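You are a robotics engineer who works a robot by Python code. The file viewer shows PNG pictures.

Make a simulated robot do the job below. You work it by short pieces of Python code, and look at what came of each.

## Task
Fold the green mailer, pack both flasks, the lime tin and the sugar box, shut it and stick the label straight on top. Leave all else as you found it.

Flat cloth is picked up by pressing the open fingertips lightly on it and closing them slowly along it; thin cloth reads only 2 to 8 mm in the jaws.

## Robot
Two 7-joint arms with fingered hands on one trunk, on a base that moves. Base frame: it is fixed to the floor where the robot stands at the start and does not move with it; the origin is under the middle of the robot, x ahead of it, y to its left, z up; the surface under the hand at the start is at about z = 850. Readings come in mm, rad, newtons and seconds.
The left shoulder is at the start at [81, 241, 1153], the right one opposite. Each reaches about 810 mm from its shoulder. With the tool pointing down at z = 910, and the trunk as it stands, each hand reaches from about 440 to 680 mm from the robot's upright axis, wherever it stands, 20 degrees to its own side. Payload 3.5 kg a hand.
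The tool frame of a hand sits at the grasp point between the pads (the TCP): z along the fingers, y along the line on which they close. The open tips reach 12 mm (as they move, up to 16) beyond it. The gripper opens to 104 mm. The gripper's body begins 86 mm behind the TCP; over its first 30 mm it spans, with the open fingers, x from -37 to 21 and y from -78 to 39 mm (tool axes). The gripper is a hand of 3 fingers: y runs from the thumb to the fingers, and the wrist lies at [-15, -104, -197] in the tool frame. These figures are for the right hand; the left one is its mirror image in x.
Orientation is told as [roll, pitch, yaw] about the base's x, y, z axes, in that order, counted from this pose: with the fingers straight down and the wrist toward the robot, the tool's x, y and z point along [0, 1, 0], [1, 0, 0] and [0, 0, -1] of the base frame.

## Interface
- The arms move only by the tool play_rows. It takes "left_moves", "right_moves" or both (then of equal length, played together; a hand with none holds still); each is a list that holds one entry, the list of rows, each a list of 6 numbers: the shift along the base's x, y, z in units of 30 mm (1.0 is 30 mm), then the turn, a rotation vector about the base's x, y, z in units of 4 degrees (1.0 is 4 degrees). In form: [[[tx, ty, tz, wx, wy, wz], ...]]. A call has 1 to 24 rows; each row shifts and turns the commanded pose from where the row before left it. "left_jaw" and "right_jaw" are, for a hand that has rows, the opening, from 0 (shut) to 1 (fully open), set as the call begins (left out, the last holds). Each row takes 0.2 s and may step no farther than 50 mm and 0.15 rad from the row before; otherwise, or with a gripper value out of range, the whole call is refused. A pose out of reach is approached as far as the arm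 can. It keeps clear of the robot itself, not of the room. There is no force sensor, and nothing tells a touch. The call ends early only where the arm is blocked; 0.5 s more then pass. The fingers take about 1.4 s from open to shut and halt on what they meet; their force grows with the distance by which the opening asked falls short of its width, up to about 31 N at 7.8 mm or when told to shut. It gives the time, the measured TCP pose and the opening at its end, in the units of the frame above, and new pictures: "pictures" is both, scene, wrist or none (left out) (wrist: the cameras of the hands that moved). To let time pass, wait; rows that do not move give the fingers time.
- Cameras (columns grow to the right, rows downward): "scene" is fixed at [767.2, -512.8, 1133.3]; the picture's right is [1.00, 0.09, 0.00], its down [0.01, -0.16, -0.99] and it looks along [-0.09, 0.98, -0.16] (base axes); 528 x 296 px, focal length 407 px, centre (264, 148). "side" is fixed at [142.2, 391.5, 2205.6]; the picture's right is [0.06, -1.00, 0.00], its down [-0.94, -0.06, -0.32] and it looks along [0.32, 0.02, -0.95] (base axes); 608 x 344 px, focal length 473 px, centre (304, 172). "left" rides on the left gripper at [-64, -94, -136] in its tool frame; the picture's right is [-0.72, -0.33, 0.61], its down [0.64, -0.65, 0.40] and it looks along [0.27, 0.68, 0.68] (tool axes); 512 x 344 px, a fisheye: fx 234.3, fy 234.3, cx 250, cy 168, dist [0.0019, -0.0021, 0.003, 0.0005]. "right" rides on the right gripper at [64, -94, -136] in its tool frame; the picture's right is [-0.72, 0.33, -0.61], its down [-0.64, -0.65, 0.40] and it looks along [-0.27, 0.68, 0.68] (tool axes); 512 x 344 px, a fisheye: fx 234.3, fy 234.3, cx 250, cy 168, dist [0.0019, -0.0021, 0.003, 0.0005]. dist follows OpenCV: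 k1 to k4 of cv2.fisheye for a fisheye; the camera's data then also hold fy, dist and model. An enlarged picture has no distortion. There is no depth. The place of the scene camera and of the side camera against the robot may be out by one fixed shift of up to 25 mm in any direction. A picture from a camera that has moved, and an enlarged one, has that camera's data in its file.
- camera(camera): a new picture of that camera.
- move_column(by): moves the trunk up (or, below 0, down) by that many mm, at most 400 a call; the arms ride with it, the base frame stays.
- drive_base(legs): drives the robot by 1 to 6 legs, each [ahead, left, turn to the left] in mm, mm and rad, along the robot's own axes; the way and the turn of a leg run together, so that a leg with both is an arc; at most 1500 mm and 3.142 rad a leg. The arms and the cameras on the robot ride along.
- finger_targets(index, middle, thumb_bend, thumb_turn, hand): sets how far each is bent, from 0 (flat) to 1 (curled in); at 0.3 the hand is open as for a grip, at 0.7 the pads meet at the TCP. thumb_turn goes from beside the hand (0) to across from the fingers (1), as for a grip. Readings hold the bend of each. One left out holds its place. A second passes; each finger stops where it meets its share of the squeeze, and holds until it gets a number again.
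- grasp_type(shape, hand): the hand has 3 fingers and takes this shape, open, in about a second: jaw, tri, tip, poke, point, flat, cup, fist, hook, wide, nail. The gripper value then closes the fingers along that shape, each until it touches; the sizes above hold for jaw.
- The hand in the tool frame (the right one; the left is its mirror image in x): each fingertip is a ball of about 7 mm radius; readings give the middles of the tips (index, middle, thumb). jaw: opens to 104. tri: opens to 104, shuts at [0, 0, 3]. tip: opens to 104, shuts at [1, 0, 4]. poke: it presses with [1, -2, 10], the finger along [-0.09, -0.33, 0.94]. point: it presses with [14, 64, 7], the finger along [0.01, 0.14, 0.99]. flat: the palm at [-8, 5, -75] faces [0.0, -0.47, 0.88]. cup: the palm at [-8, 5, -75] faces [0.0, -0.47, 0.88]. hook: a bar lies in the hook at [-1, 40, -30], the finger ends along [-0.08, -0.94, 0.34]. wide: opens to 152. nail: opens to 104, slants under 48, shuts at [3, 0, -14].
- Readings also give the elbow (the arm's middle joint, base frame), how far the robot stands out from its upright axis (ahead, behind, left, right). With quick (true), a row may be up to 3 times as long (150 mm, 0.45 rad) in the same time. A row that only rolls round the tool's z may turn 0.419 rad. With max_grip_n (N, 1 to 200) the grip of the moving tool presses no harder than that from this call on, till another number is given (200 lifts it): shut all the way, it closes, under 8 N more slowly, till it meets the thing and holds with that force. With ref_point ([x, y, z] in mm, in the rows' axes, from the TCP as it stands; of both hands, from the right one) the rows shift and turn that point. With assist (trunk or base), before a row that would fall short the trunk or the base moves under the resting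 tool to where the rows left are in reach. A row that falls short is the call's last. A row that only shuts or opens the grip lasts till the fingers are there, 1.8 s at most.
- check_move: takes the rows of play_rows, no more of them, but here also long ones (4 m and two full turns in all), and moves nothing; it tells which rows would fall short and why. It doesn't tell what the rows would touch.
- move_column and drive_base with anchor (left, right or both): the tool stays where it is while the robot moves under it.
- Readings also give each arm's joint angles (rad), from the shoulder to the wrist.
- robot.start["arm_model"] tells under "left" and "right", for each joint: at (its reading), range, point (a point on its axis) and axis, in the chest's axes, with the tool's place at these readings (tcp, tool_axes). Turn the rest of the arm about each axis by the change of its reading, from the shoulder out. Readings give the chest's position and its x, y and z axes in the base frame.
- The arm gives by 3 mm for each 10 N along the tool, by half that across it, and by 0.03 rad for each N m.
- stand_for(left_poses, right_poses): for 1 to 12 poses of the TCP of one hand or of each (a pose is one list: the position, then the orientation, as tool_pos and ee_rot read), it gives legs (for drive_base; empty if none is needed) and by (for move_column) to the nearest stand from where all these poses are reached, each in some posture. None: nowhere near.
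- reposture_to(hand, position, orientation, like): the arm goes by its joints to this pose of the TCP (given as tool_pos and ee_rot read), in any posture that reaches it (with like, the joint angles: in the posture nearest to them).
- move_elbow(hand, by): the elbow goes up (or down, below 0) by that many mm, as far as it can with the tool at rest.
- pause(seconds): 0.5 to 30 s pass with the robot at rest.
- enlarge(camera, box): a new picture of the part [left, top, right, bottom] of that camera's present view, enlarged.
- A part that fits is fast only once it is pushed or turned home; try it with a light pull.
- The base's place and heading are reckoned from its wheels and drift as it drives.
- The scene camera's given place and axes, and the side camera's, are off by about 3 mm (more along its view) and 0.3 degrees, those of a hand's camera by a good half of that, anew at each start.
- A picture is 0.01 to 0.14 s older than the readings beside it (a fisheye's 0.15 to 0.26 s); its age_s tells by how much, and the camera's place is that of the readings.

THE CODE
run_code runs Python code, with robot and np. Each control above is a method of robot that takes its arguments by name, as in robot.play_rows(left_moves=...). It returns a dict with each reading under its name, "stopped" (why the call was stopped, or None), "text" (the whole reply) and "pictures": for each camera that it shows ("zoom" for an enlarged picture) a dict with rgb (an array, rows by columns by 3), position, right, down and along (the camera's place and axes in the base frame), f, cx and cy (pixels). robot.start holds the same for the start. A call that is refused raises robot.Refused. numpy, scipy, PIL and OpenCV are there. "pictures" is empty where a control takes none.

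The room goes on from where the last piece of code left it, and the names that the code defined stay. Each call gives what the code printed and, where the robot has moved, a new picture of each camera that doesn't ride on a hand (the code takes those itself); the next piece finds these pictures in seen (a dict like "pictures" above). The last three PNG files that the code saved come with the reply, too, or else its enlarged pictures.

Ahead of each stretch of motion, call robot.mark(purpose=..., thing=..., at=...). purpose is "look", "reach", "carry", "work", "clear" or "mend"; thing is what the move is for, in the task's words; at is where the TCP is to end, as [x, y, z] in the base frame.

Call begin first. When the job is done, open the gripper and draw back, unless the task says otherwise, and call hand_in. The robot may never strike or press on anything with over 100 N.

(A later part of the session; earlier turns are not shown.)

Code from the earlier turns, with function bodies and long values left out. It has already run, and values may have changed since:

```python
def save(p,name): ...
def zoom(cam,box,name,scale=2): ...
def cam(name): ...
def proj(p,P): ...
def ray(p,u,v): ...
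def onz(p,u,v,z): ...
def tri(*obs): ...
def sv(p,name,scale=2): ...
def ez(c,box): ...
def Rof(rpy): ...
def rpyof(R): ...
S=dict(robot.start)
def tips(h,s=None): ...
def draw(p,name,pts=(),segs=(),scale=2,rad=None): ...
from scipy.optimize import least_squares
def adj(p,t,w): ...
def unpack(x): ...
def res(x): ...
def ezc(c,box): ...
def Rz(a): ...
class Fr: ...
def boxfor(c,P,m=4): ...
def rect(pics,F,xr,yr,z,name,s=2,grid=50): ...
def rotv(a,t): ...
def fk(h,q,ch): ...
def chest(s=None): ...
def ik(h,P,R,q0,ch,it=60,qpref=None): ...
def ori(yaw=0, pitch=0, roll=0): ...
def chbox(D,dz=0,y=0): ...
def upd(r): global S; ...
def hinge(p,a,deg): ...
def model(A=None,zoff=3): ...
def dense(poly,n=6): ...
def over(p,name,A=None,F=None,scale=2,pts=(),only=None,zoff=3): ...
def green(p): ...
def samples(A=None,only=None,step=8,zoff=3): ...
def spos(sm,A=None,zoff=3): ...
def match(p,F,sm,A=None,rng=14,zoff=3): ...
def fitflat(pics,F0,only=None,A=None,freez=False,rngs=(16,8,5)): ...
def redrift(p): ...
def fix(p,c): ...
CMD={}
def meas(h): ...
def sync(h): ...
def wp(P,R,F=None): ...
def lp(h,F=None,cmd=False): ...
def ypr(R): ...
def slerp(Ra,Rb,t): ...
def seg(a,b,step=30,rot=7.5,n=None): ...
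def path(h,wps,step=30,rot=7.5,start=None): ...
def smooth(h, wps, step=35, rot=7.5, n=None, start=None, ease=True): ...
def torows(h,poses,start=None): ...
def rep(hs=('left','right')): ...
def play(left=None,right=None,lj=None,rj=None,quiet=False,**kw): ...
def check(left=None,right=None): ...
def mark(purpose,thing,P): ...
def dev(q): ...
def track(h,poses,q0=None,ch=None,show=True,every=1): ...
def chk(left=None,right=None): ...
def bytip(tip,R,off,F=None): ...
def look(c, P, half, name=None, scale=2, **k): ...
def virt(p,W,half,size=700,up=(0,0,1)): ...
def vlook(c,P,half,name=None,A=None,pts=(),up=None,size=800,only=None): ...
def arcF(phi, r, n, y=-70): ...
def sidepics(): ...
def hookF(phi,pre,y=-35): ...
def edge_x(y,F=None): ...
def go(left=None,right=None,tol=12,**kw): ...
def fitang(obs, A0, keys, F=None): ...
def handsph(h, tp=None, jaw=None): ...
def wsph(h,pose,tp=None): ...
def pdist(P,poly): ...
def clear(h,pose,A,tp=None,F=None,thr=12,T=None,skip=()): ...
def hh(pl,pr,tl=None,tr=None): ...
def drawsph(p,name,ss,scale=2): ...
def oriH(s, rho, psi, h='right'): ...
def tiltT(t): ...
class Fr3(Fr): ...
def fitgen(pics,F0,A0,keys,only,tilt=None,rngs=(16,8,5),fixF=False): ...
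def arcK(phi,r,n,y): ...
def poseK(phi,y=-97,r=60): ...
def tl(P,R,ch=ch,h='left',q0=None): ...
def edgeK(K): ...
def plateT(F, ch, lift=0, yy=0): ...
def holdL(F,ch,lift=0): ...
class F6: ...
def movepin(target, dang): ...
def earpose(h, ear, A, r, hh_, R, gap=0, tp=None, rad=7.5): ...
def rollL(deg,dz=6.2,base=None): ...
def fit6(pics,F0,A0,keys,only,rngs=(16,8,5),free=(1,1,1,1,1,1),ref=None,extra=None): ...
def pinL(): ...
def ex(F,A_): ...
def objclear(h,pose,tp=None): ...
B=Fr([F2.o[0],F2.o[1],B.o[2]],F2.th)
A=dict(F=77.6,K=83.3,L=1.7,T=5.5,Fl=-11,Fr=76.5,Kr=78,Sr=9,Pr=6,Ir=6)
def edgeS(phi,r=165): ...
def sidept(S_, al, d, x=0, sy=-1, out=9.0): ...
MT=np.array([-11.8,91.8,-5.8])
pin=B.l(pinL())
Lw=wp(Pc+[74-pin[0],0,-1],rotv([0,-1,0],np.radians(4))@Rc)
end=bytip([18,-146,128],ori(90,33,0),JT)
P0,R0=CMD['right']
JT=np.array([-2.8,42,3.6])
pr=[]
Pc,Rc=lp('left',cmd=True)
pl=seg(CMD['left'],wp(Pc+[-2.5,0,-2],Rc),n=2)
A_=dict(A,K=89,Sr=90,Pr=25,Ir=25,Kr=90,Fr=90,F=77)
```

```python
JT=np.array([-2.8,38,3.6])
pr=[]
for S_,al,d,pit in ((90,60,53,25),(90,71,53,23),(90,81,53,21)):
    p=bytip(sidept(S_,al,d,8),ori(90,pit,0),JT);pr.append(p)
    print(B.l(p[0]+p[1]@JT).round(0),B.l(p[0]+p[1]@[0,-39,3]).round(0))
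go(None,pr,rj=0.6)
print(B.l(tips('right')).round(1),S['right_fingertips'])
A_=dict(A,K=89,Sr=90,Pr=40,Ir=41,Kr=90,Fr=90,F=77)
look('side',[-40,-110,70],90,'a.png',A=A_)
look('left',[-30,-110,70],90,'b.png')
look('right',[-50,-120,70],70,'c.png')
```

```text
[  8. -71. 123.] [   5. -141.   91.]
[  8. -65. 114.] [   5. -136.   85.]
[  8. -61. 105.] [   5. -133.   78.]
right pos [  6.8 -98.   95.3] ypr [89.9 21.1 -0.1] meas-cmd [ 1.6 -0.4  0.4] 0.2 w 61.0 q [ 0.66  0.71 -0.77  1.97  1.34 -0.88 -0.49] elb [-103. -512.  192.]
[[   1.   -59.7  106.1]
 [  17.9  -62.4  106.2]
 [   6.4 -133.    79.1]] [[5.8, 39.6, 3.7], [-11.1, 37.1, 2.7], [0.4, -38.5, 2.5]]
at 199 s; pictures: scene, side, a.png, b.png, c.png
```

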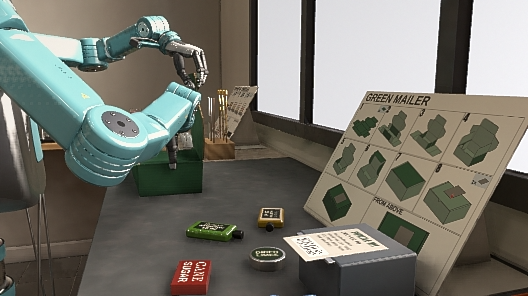

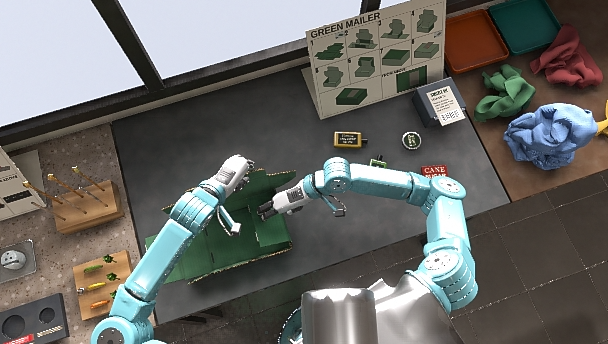

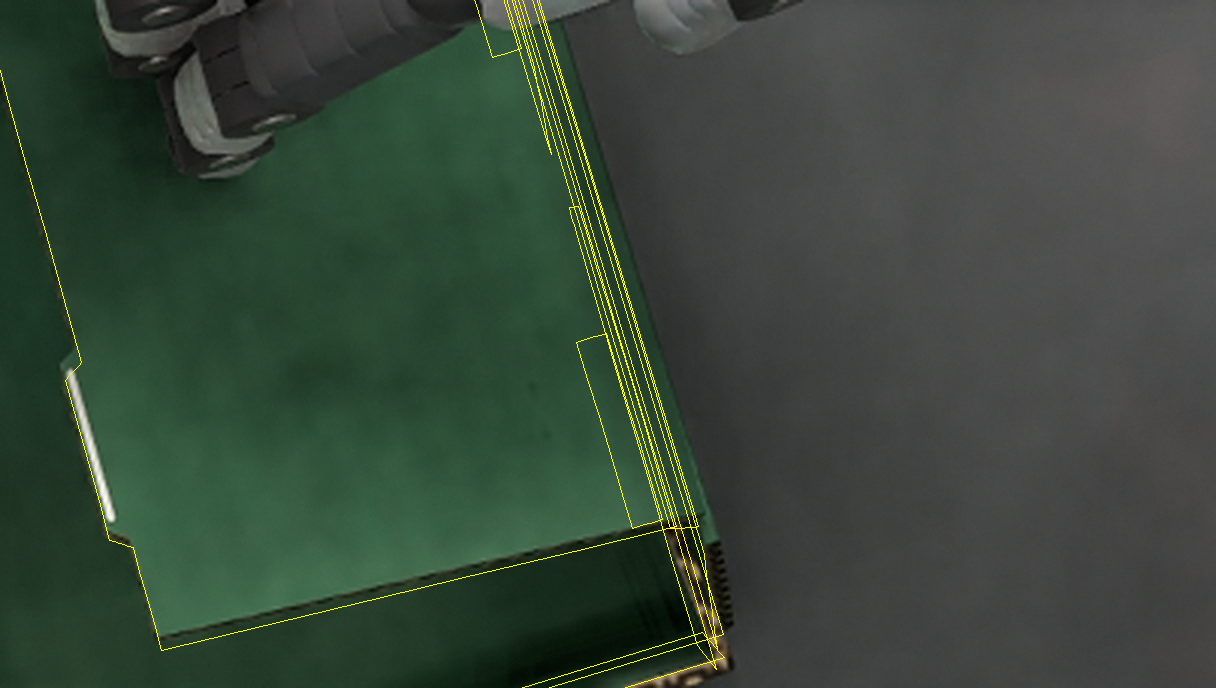

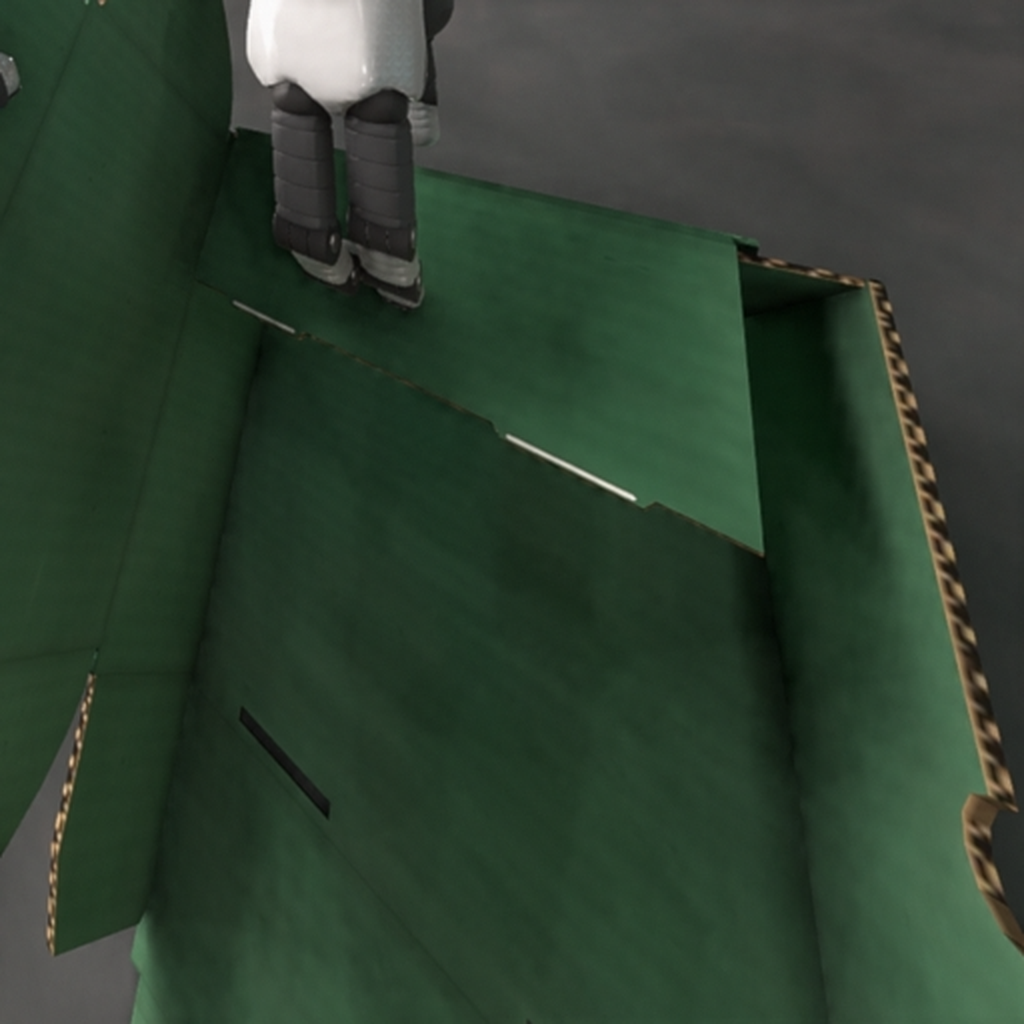

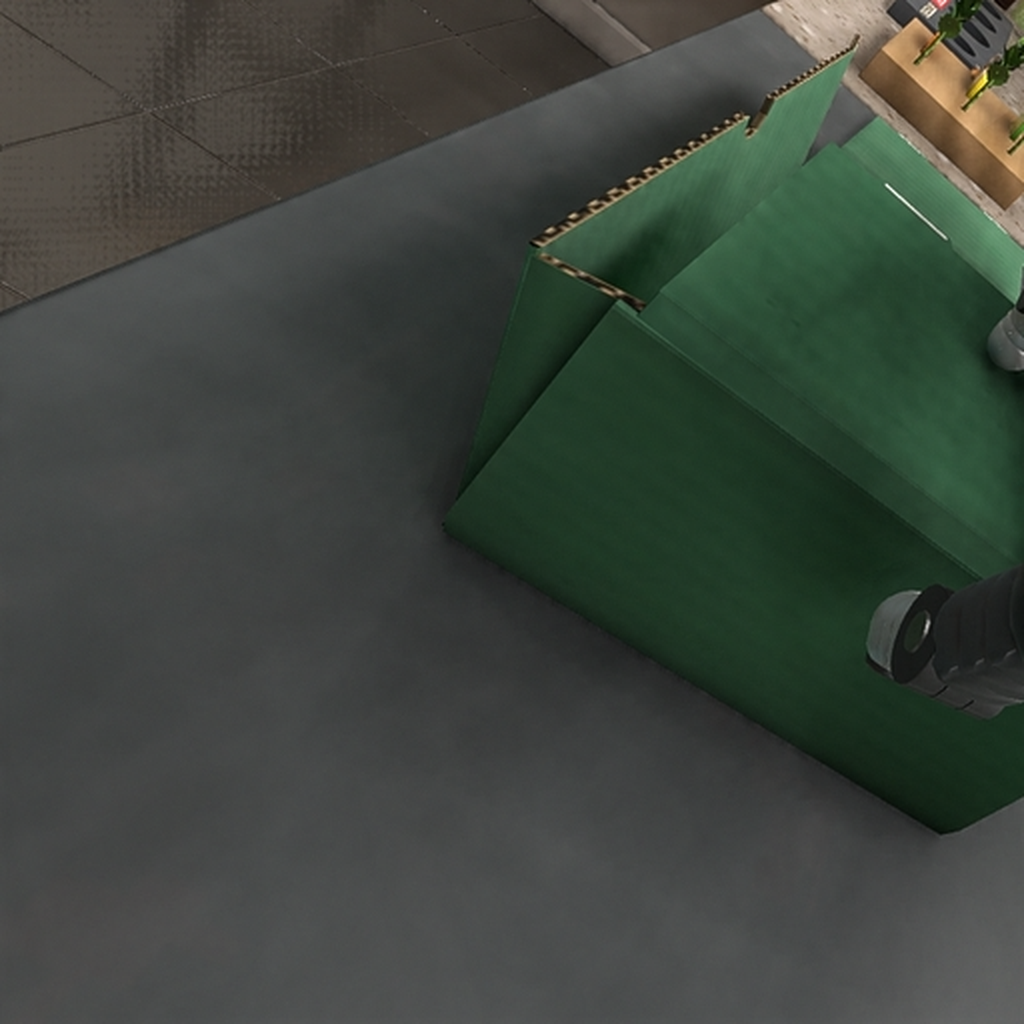

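```python
JT=np.array([-2.8,35,3.6]);JTh=np.array([0,-35.5,2.6])
def jawpose(al,d,x=6,S_=90,ty=-125.5,w=70):
    # fingertips on the inner wall at (al,d); thumb tip on the outer wall at y=ty; w = tip centre distance
    tip=sidept(S_,al,d,x);dy=tip[1]-ty;pit=np.degrees(np.arccos(min(1,dy/w)))
    return tip,pit
for al,d in ((90,53),(100,53),(110,53),(120,53),(135,52),(150,52),(165,52)): print(al,jawpose(al,d)[0].round(1),round(jawpose(al,d)[1],1))
pr=[]
for al,d,pit in ((90,53,18),(100,53,15),(110,53,12)):
    p=bytip(sidept(90,al,d,6),ori(90,pit,0),JT);pr.append(p)
    print(B.l(p[0]+p[1]@JT).round(0),B.l(p[0]+p[1]@JTh).round(0))
go(None,pr,rj=0.53)
print(B.l(tips('right')).round(1),S['right_fingertips'])
A_=dict(A,K=89,Sr=90,Pr=55,Ir=55,Kr=90,Fr=90,F=77)
look('side',[-40,-110,70],90,'a.png',A=A_)
look('left',[-30,-110,70],90,'b.png')
look('right',[-50,-120,70],70,'c.png')
```

```text
90 [  6.  -58.4  96.6] 16.6
100 [  6.  -57.3  86.8] 12.9
110 [  6.  -57.8  77.1] 14.7
120 [  6.  -60.   67.5] 20.6
135 [  6.  -66.9  55.1] 33.1
150 [  6.  -75.9  44.1] 44.9
165 [  6.  -87.4  35.9] 57.0
[  6. -58.  97.] [   3. -126.   76.]
[  6. -57.  87.] [   3. -126.   70.]
[  6. -58.  77.] [   3. -127.   63.]
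right pos [  3.7 -91.2  78.3] ypr [89.7 12.4 -0.4] meas-cmd [0.5 1.6 5. ] 0.7 w 55.8 q [ 0.74  0.65 -0.85  1.95  1.18 -1.01 -0.35] elb [ -85. -489.  193.]
[[  -2.7  -55.6   82.3]
 [  15.   -56.6   83. ]
 [   3.5 -126.1   67.3]] [[6.6, 35.6, 3.7], [-11.2, 34.8, 2.9], [0.1, -36.5, 3.3]]
at 200 s; pictures: scene, side, a.png, b.png, c.png
```

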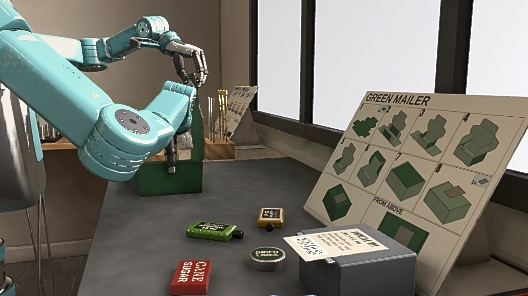

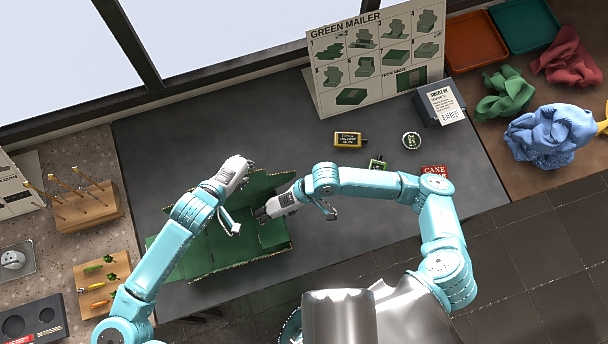

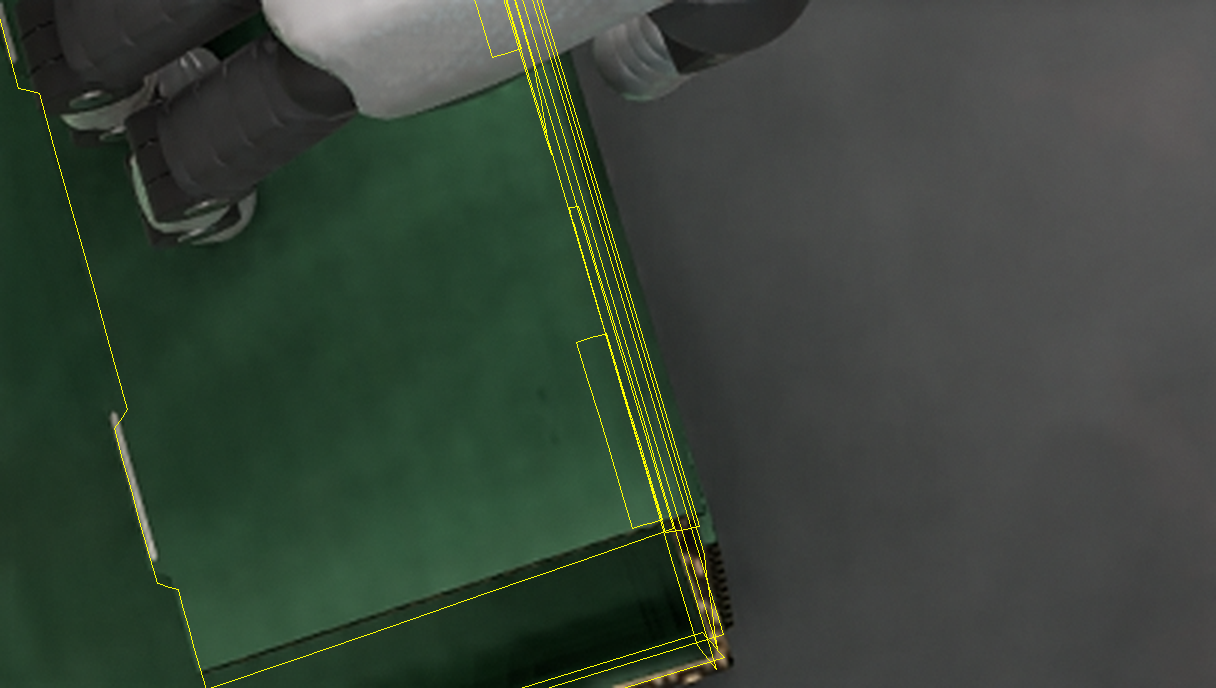

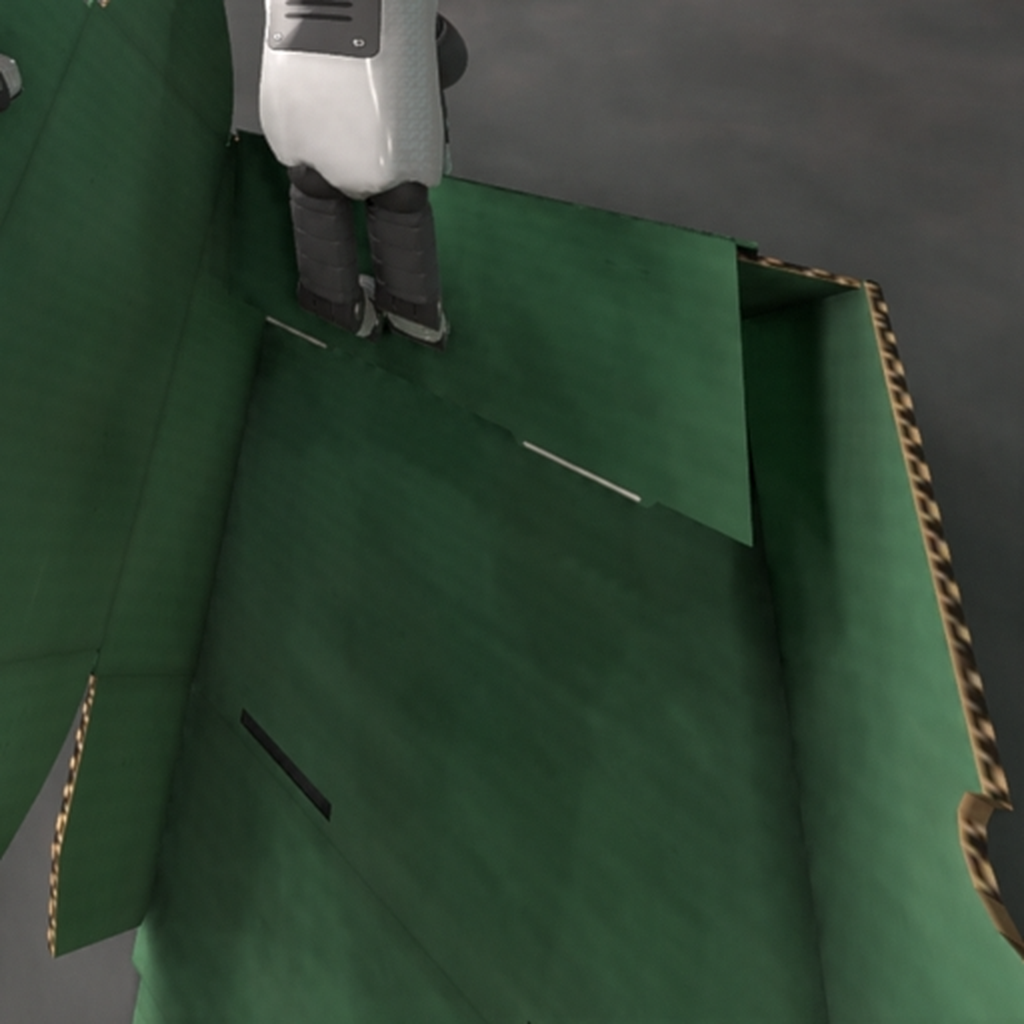

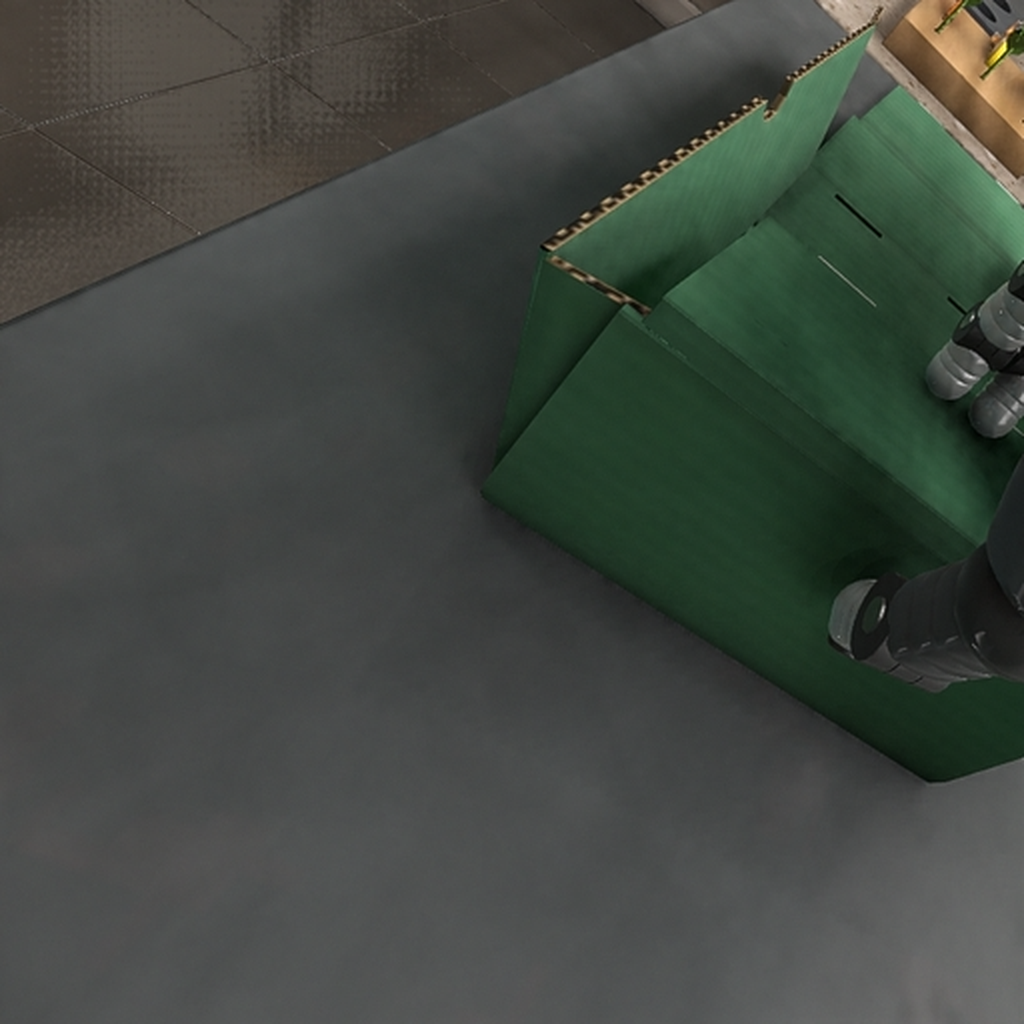

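```python
def twotip(Pm_,Pt_,tm,tt,roll=0):
    # pose (box frame) that puts tool point tm at Pm_ and points the line to tool point tt at Pt_
    Pm_=np.array(Pm_,float);Pt_=np.array(Pt_,float);tm=np.array(tm,float);tt=np.array(tt,float);u=(Pm_-Pt_)/np.linalg.norm(Pm_-Pt_)
    def f(x):
        v=ori(x[0],x[1],roll)@(tm-tt);return v/np.linalg.norm(v)-u
    s=least_squares(f,[np.degrees(np.arctan2(u[1],u[0])),10]).x;R=ori(s[0],s[1],roll)
    return wp(Pm_-R@tm,R),s.round(1),round(float(np.linalg.norm(Pm_-Pt_)),1),round(float(np.linalg.norm(tm-tt)),1)
FM=np.array([-44,-91,94.5])
for T_,h_ in (((-72,-127,70),25),((-90,-131,70),33),((-108,-125,72),35),((-109,-115,70),35),((-98,-111,72),28),((-86,-118,66),28)):
    p,s,w1,w2=twotip(FM,T_,[-11,h_,3],[0,-h_-1,3]);print(T_,s,w1,w2,B.l(p[0]).round(0),'idx',B.l(p[0]+p[1]@[6,h_,3.5]).round(0),chk(None,[p])[:150],hh(CMD['left'],p))
look('scene',[-60,-115,60],60,'a.png',A=dict(A_,F=75,Pr=20,Ir=84))
look('right',[-80,-115,75],35,'b.png',A=dict(A_,F=75,Pr=20,Ir=84))
look('side',[-70,-110,75],45,'c.png',A=dict(A_,F=75,Pr=20,Ir=84))
```

```text
(-72, -127, 70) [66. 29.] 51.8 52.2 [ -64. -108.   85.] idx [-59. -84.  94.] every row is in reach 148
(-90, -131, 70) [51.1 22.2] 65.7 67.9 [ -72. -109.   85.] idx [-57. -80.  94.] every row is in reach 151
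(-108, -125, 72) [37.2 17.5] 75.9 71.8 [ -78. -103.   87.] idx [-54. -77.  94.] every row is in reach 149
(-109, -115, 70) [29.6 19.7] 73.5 71.8 [-79. -98.  86.] idx [-52. -76.  94.] right hand would fall short: row 1 (row 1: the arm would meet the robot's body; short by 6.0 mm and 0.087 rad; the last pose is in reach with the trun 152
(-98, -111, 72) [32.1 21.8] 61.8 58.1 [-73. -96.  87.] idx [-53. -76.  94.] right hand would fall short: row 1 (row 1: the arm would meet the robot's body; short by 3.0 mm and 0.035 rad; the last pose is in reach with the trun 147
(-86, -118, 66) [45.3 30.3] 57.5 58.1 [ -70. -102.   83.] idx [-56. -79.  94.] every row is in reach 152
at 200 s; pictures: scene, side, a.png, b.png, c.png
```

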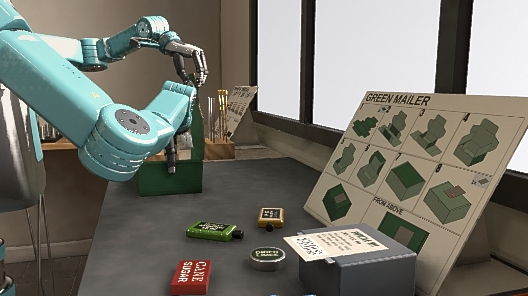

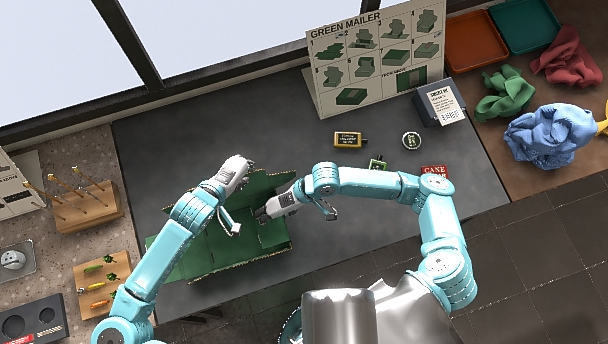

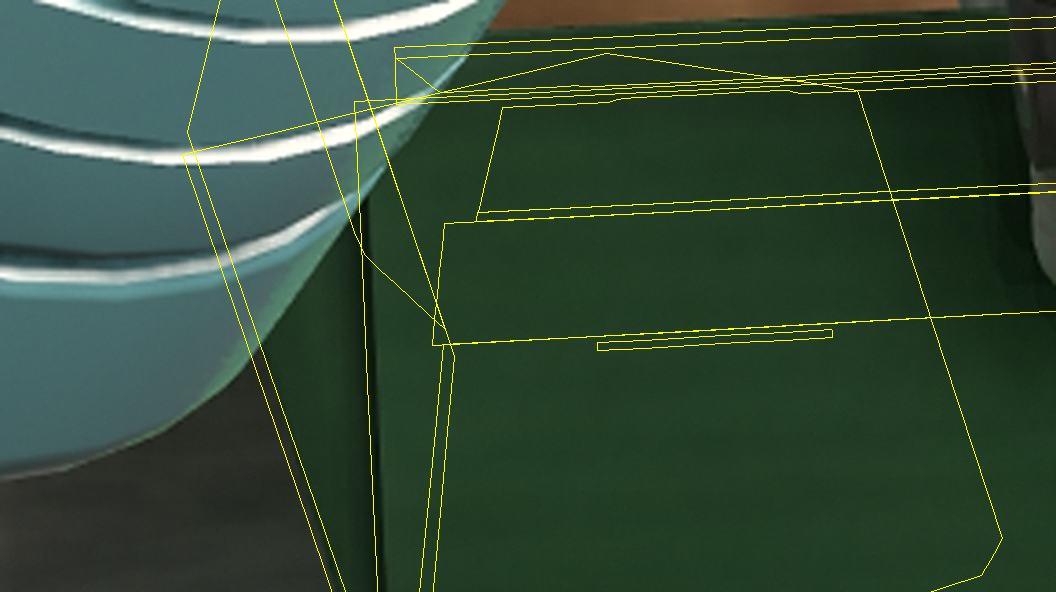

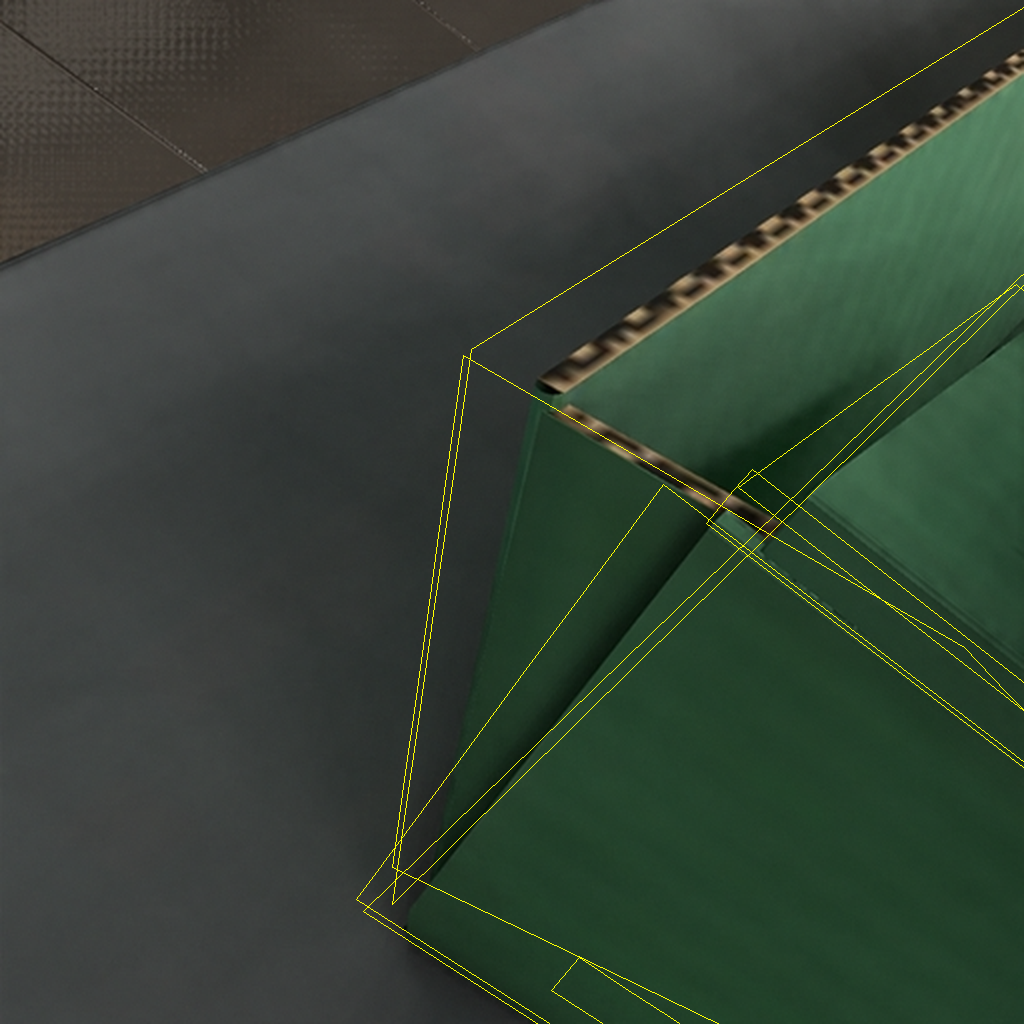

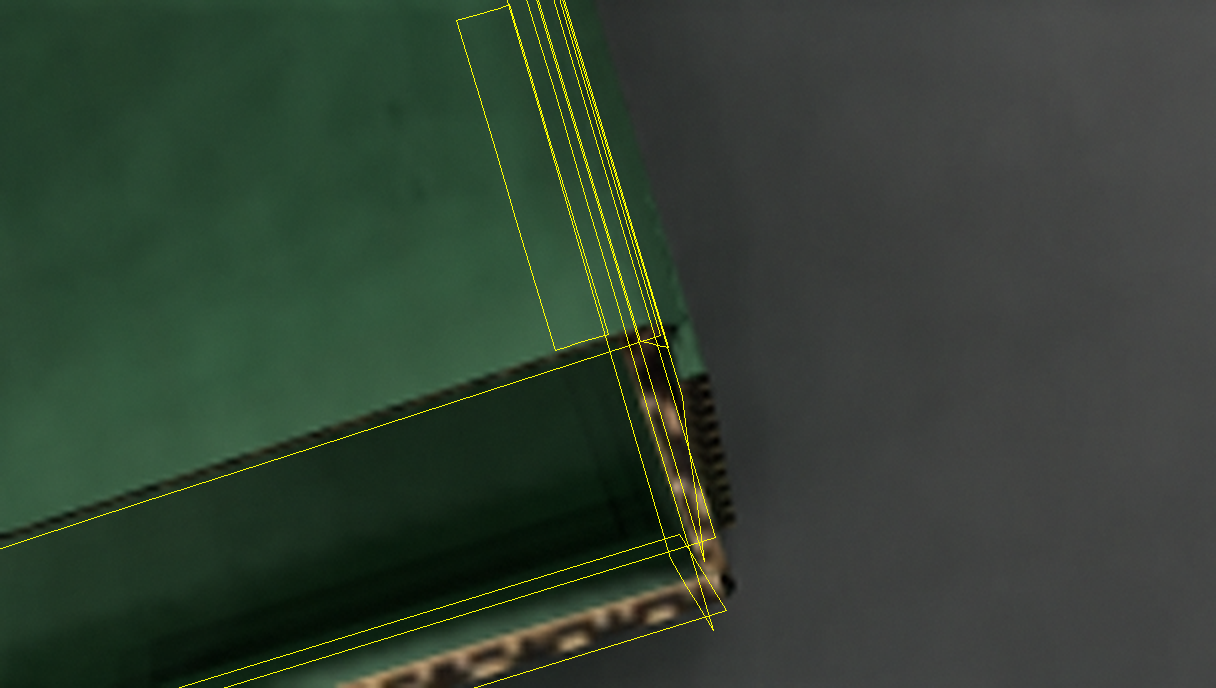

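```python
P,R=CMD['right']
go(None,[(P+B.R@[0,-0.3,-2.5],R),(P+B.R@[0,-0.6,-5],R)])
print(B.l(tips('right')).round(1),S['right_fingertips']);rep(['left'])
A_=dict(A_,F=78,Pr=42,Ir=70)
look('left',[20,-90,70],90,'a.png')
look('right',[-70,-115,75],45,'b.png')
look('side',[-70,-110,75],45,'c.png',A=A_)
```

```text
right pos [  4.4 -91.2  74.7] ypr [89.8 12.8 -0.7] meas-cmd [1.2 2.1 6.4] 1.1 w 56.4 q [ 0.73  0.65 -0.85  1.94  1.19 -1.   -0.37] elb [ -88. -490.  187.]
[[  -2.1  -55.7   78.9]
 [  15.6  -53.3   79.4]
 [   4.3 -125.2   64.1]] [[6.6, 35.6, 3.7], [-11.1, 38.0, 4.0], [0.1, -35.5, 2.8]]
left pos [ 77.2 -49.5 274.1] ypr [-42.4  17.1  -1.4] meas-cmd [1.4 1.1 7.3] 0.7 w 8.4 q [ 1.58  0.47 -1.3   1.72  1.35 -0.88  0.23] elb [-213.  264.  367.]
at 201 s; pictures: scene, side, a.png, b.png, c.png
```

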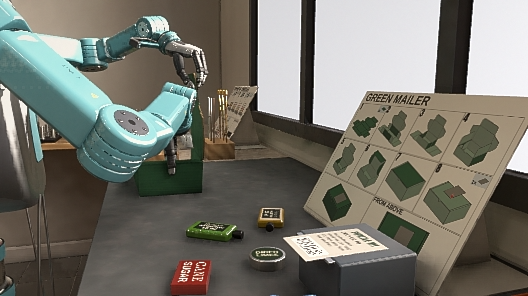

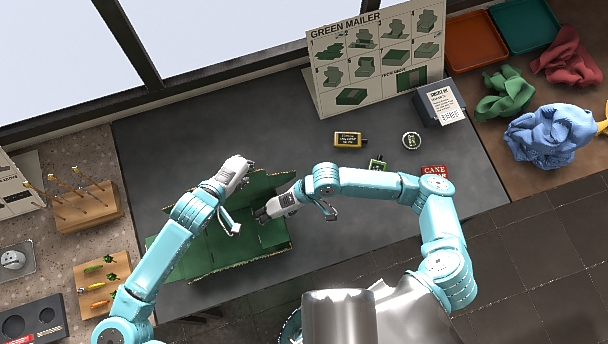

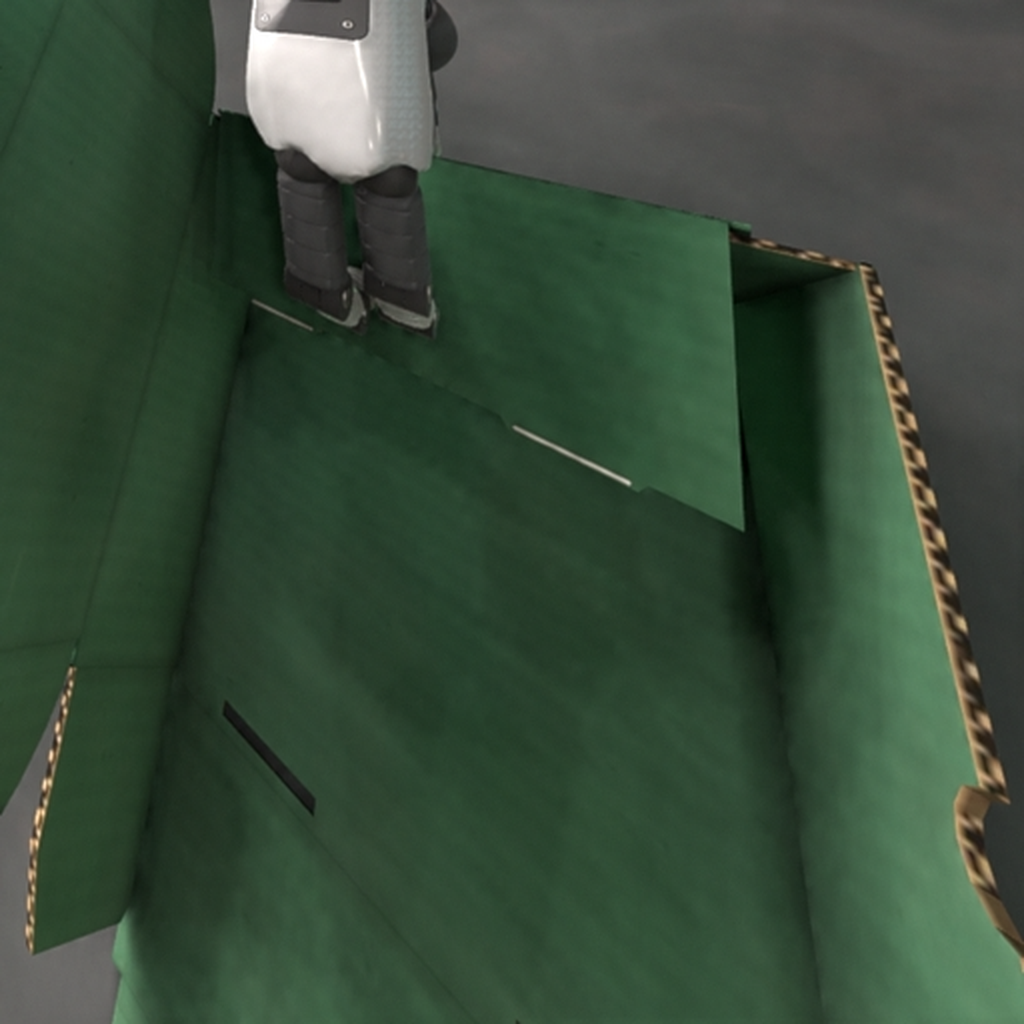

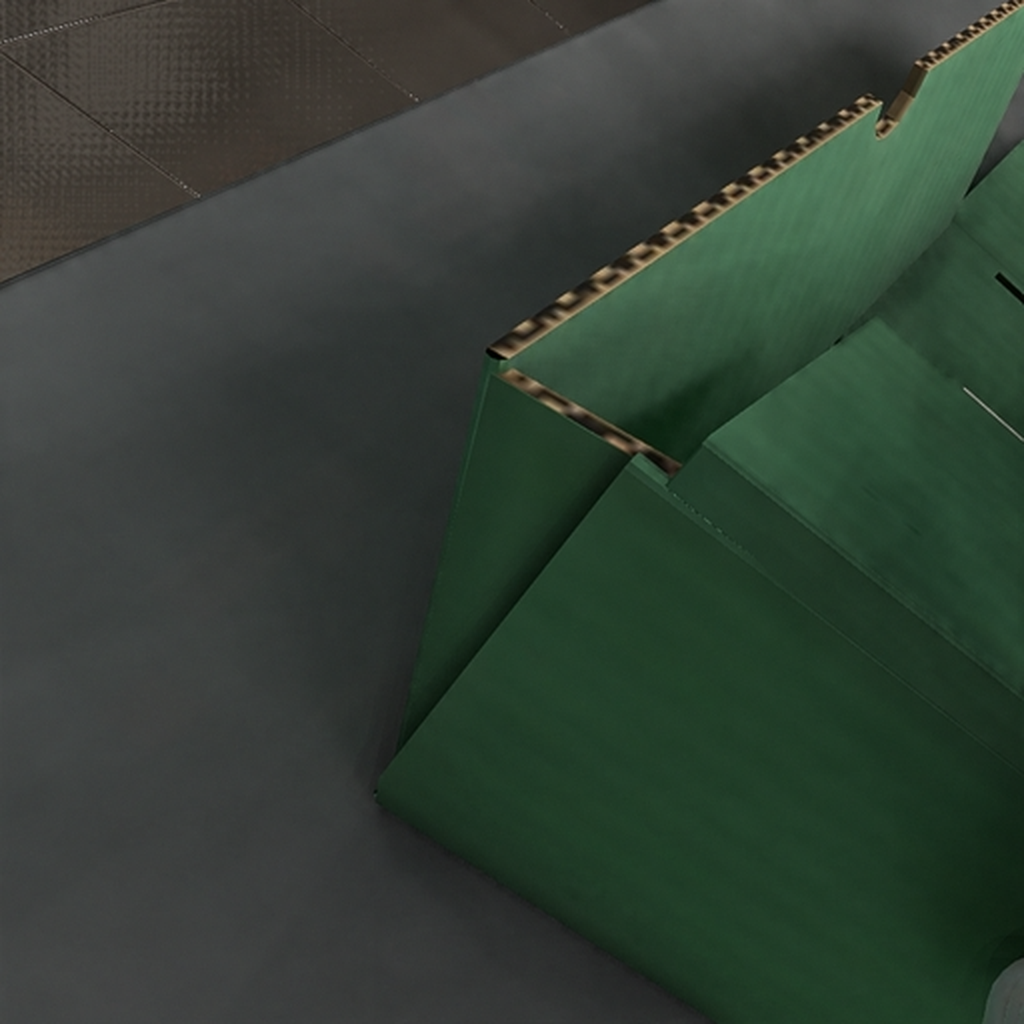

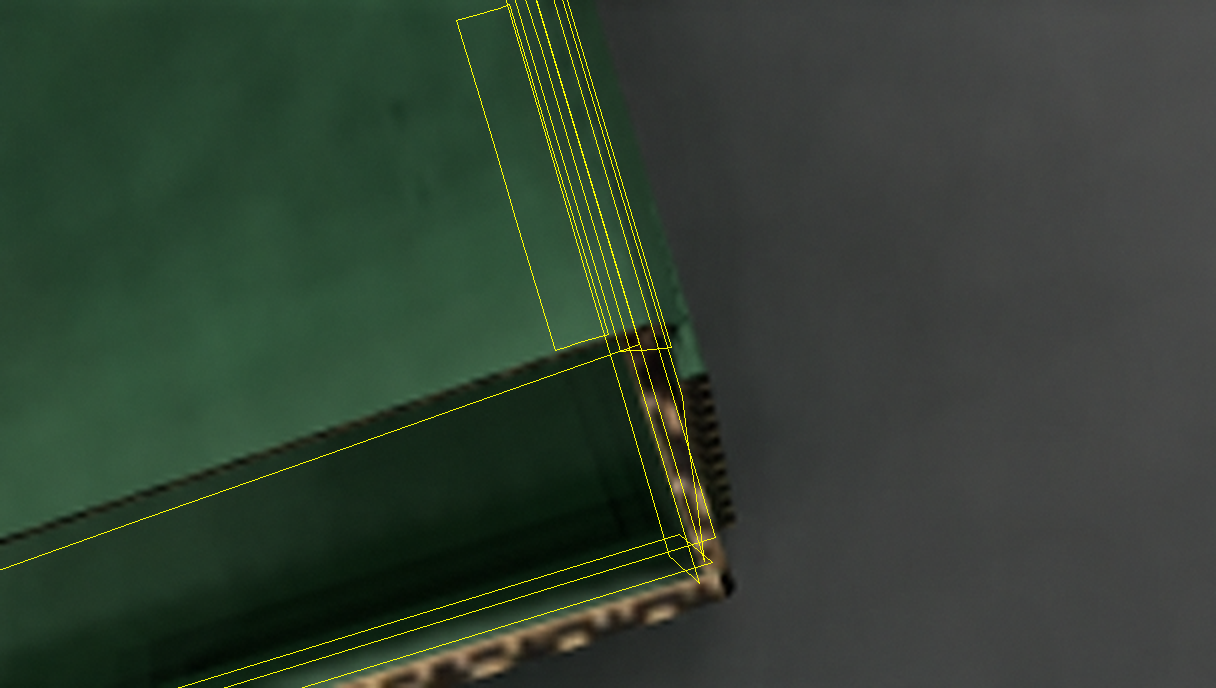

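```python
pics=[ezc('side',[140,220,280,310]),ezc('side',[240,200,320,280]),ezc('scene',[120,140,220,210])]
A_=dict(A_,F=78,Pr=35,Ir=72)
F2,A2=fit6(pics,F6(B.o,B.R),A_,['F'],['Sl','Il','Sr','F','Fl'],rngs=(10,8,5),free=(1,1,0,0,0,1))
FM=np.array([-50,-90,94.5])
seq=[]
for T_,h_ in (((-70,-127,70),24),((-88,-132,74),33),((-103,-126,75),33),((-105,-114,74),31),((-97,-110,74),26),((-85,-118,67),26)):
    p,s,w1,w2=twotip(FM,T_,[-11,h_,3],[0,-h_-1,3]);seq.append(p);print(T_,s,w1,w2,'idx',B.l(p[0]+p[1]@[6,h_,3.5]).round(0),chk(None,seq)[:250])
```

```text
pos [ 0.8 -2.5  0. ] rot xyz [0.   0.   0.23] {'F': 77.0} n [60, 42, 28] med 0.27 
(-70, -127, 70) [76.3 31.1] 48.7 50.2 idx [-66. -86.  94.] every row is in reach
(-88, -132, 74) [57.8 20.2] 60.2 67.9 idx [-64. -81.  94.] every row is in reach
(-103, -126, 75) [43.9 17.2] 67.0 67.9 idx [-62. -78.  94.] every row is in reach
(-105, -114, 74) [34.  19.2] 63.4 64.0 idx [-59. -76.  94.] right hand would fall short: row 4 (row 4: the arm would meet the robot's body; short by 8.0 mm and 0.209 rad; the last pose is in reach with the trunk moved by 50.0 mm; with assist the robot looks for a place from which the rows are in reach)
(-97, -110, 74) [35.7 22.4] 55.0 54.1 idx [-60. -76.  94.] right hand would fall short: row 4, 5 (row 4: the arm would meet the robot's body; short by 8.0 mm and 0.209 rad; the last pose is in reach with the trunk moved by 50.0 mm; with assist the robot looks for a place from which the rows are in reach)
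(-85, -118, 67) [52.5 32.3] 52.6 54.1 idx [-63. -79.  94.] right hand would fall short: row 4, 5, 6 (row 4: the arm would meet the robot's body; short by 8.0 mm and 0.209 rad; another posture of the arm reaches the last pose; with assist the robot looks for a place from which the rows are in reach)
at 201 s; pictures: scene, side, 631_zoom.png, 632_zoom.png, 633_zoom.png
```

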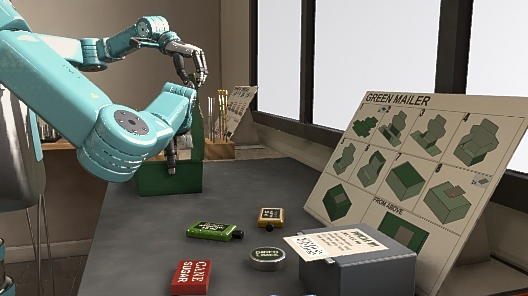

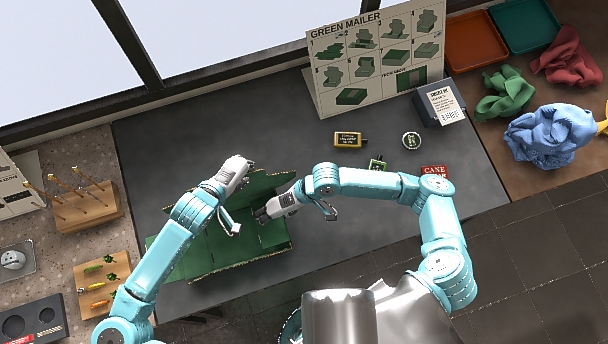

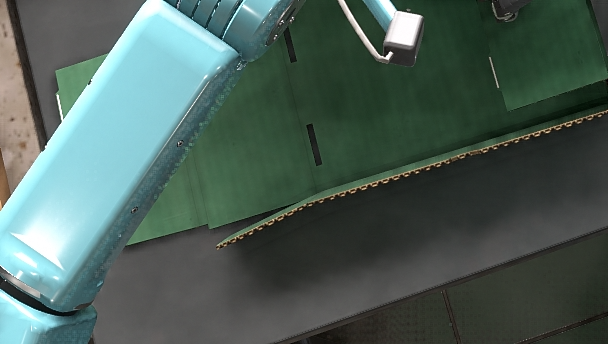

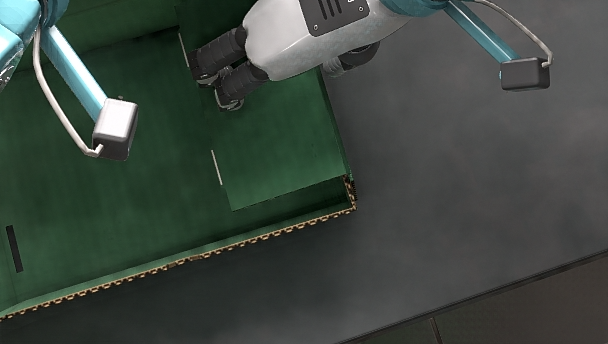

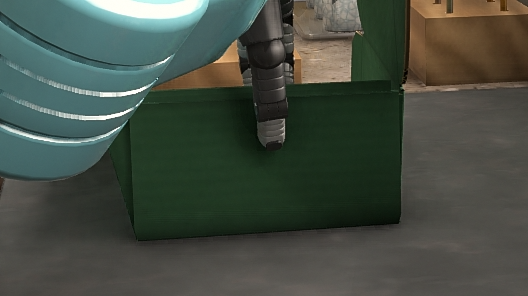

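```python
B2=Fr([F2.o[0],F2.o[1],B.o[2]],F2.th)
z=look('side',[4,-120,70],35);over(z,'a.png',A=A2,F=B2,pts=tips('right'),only=['Sr','Pr','Ir'])
z=look('right',[0,-120,68],30);over(z,'b.png',A=A2,F=B2,pts=tips('right'),only=['Sr','Pr','Ir'])
z=look('side',[72,-85,80],45);over(z,'c.png',A=dict(A2,K=89),F=B2,pts=tips('right'),only=['Sr','Pr','Ir','K'])
print(B2.l(tips('right')))
```

```text
[[  -3.112  -53.217   78.923]
 [  14.6    -50.927   79.371]
 [   3.106 -122.783   64.083]]
at 201 s; pictures: a.png, b.png, c.png
```

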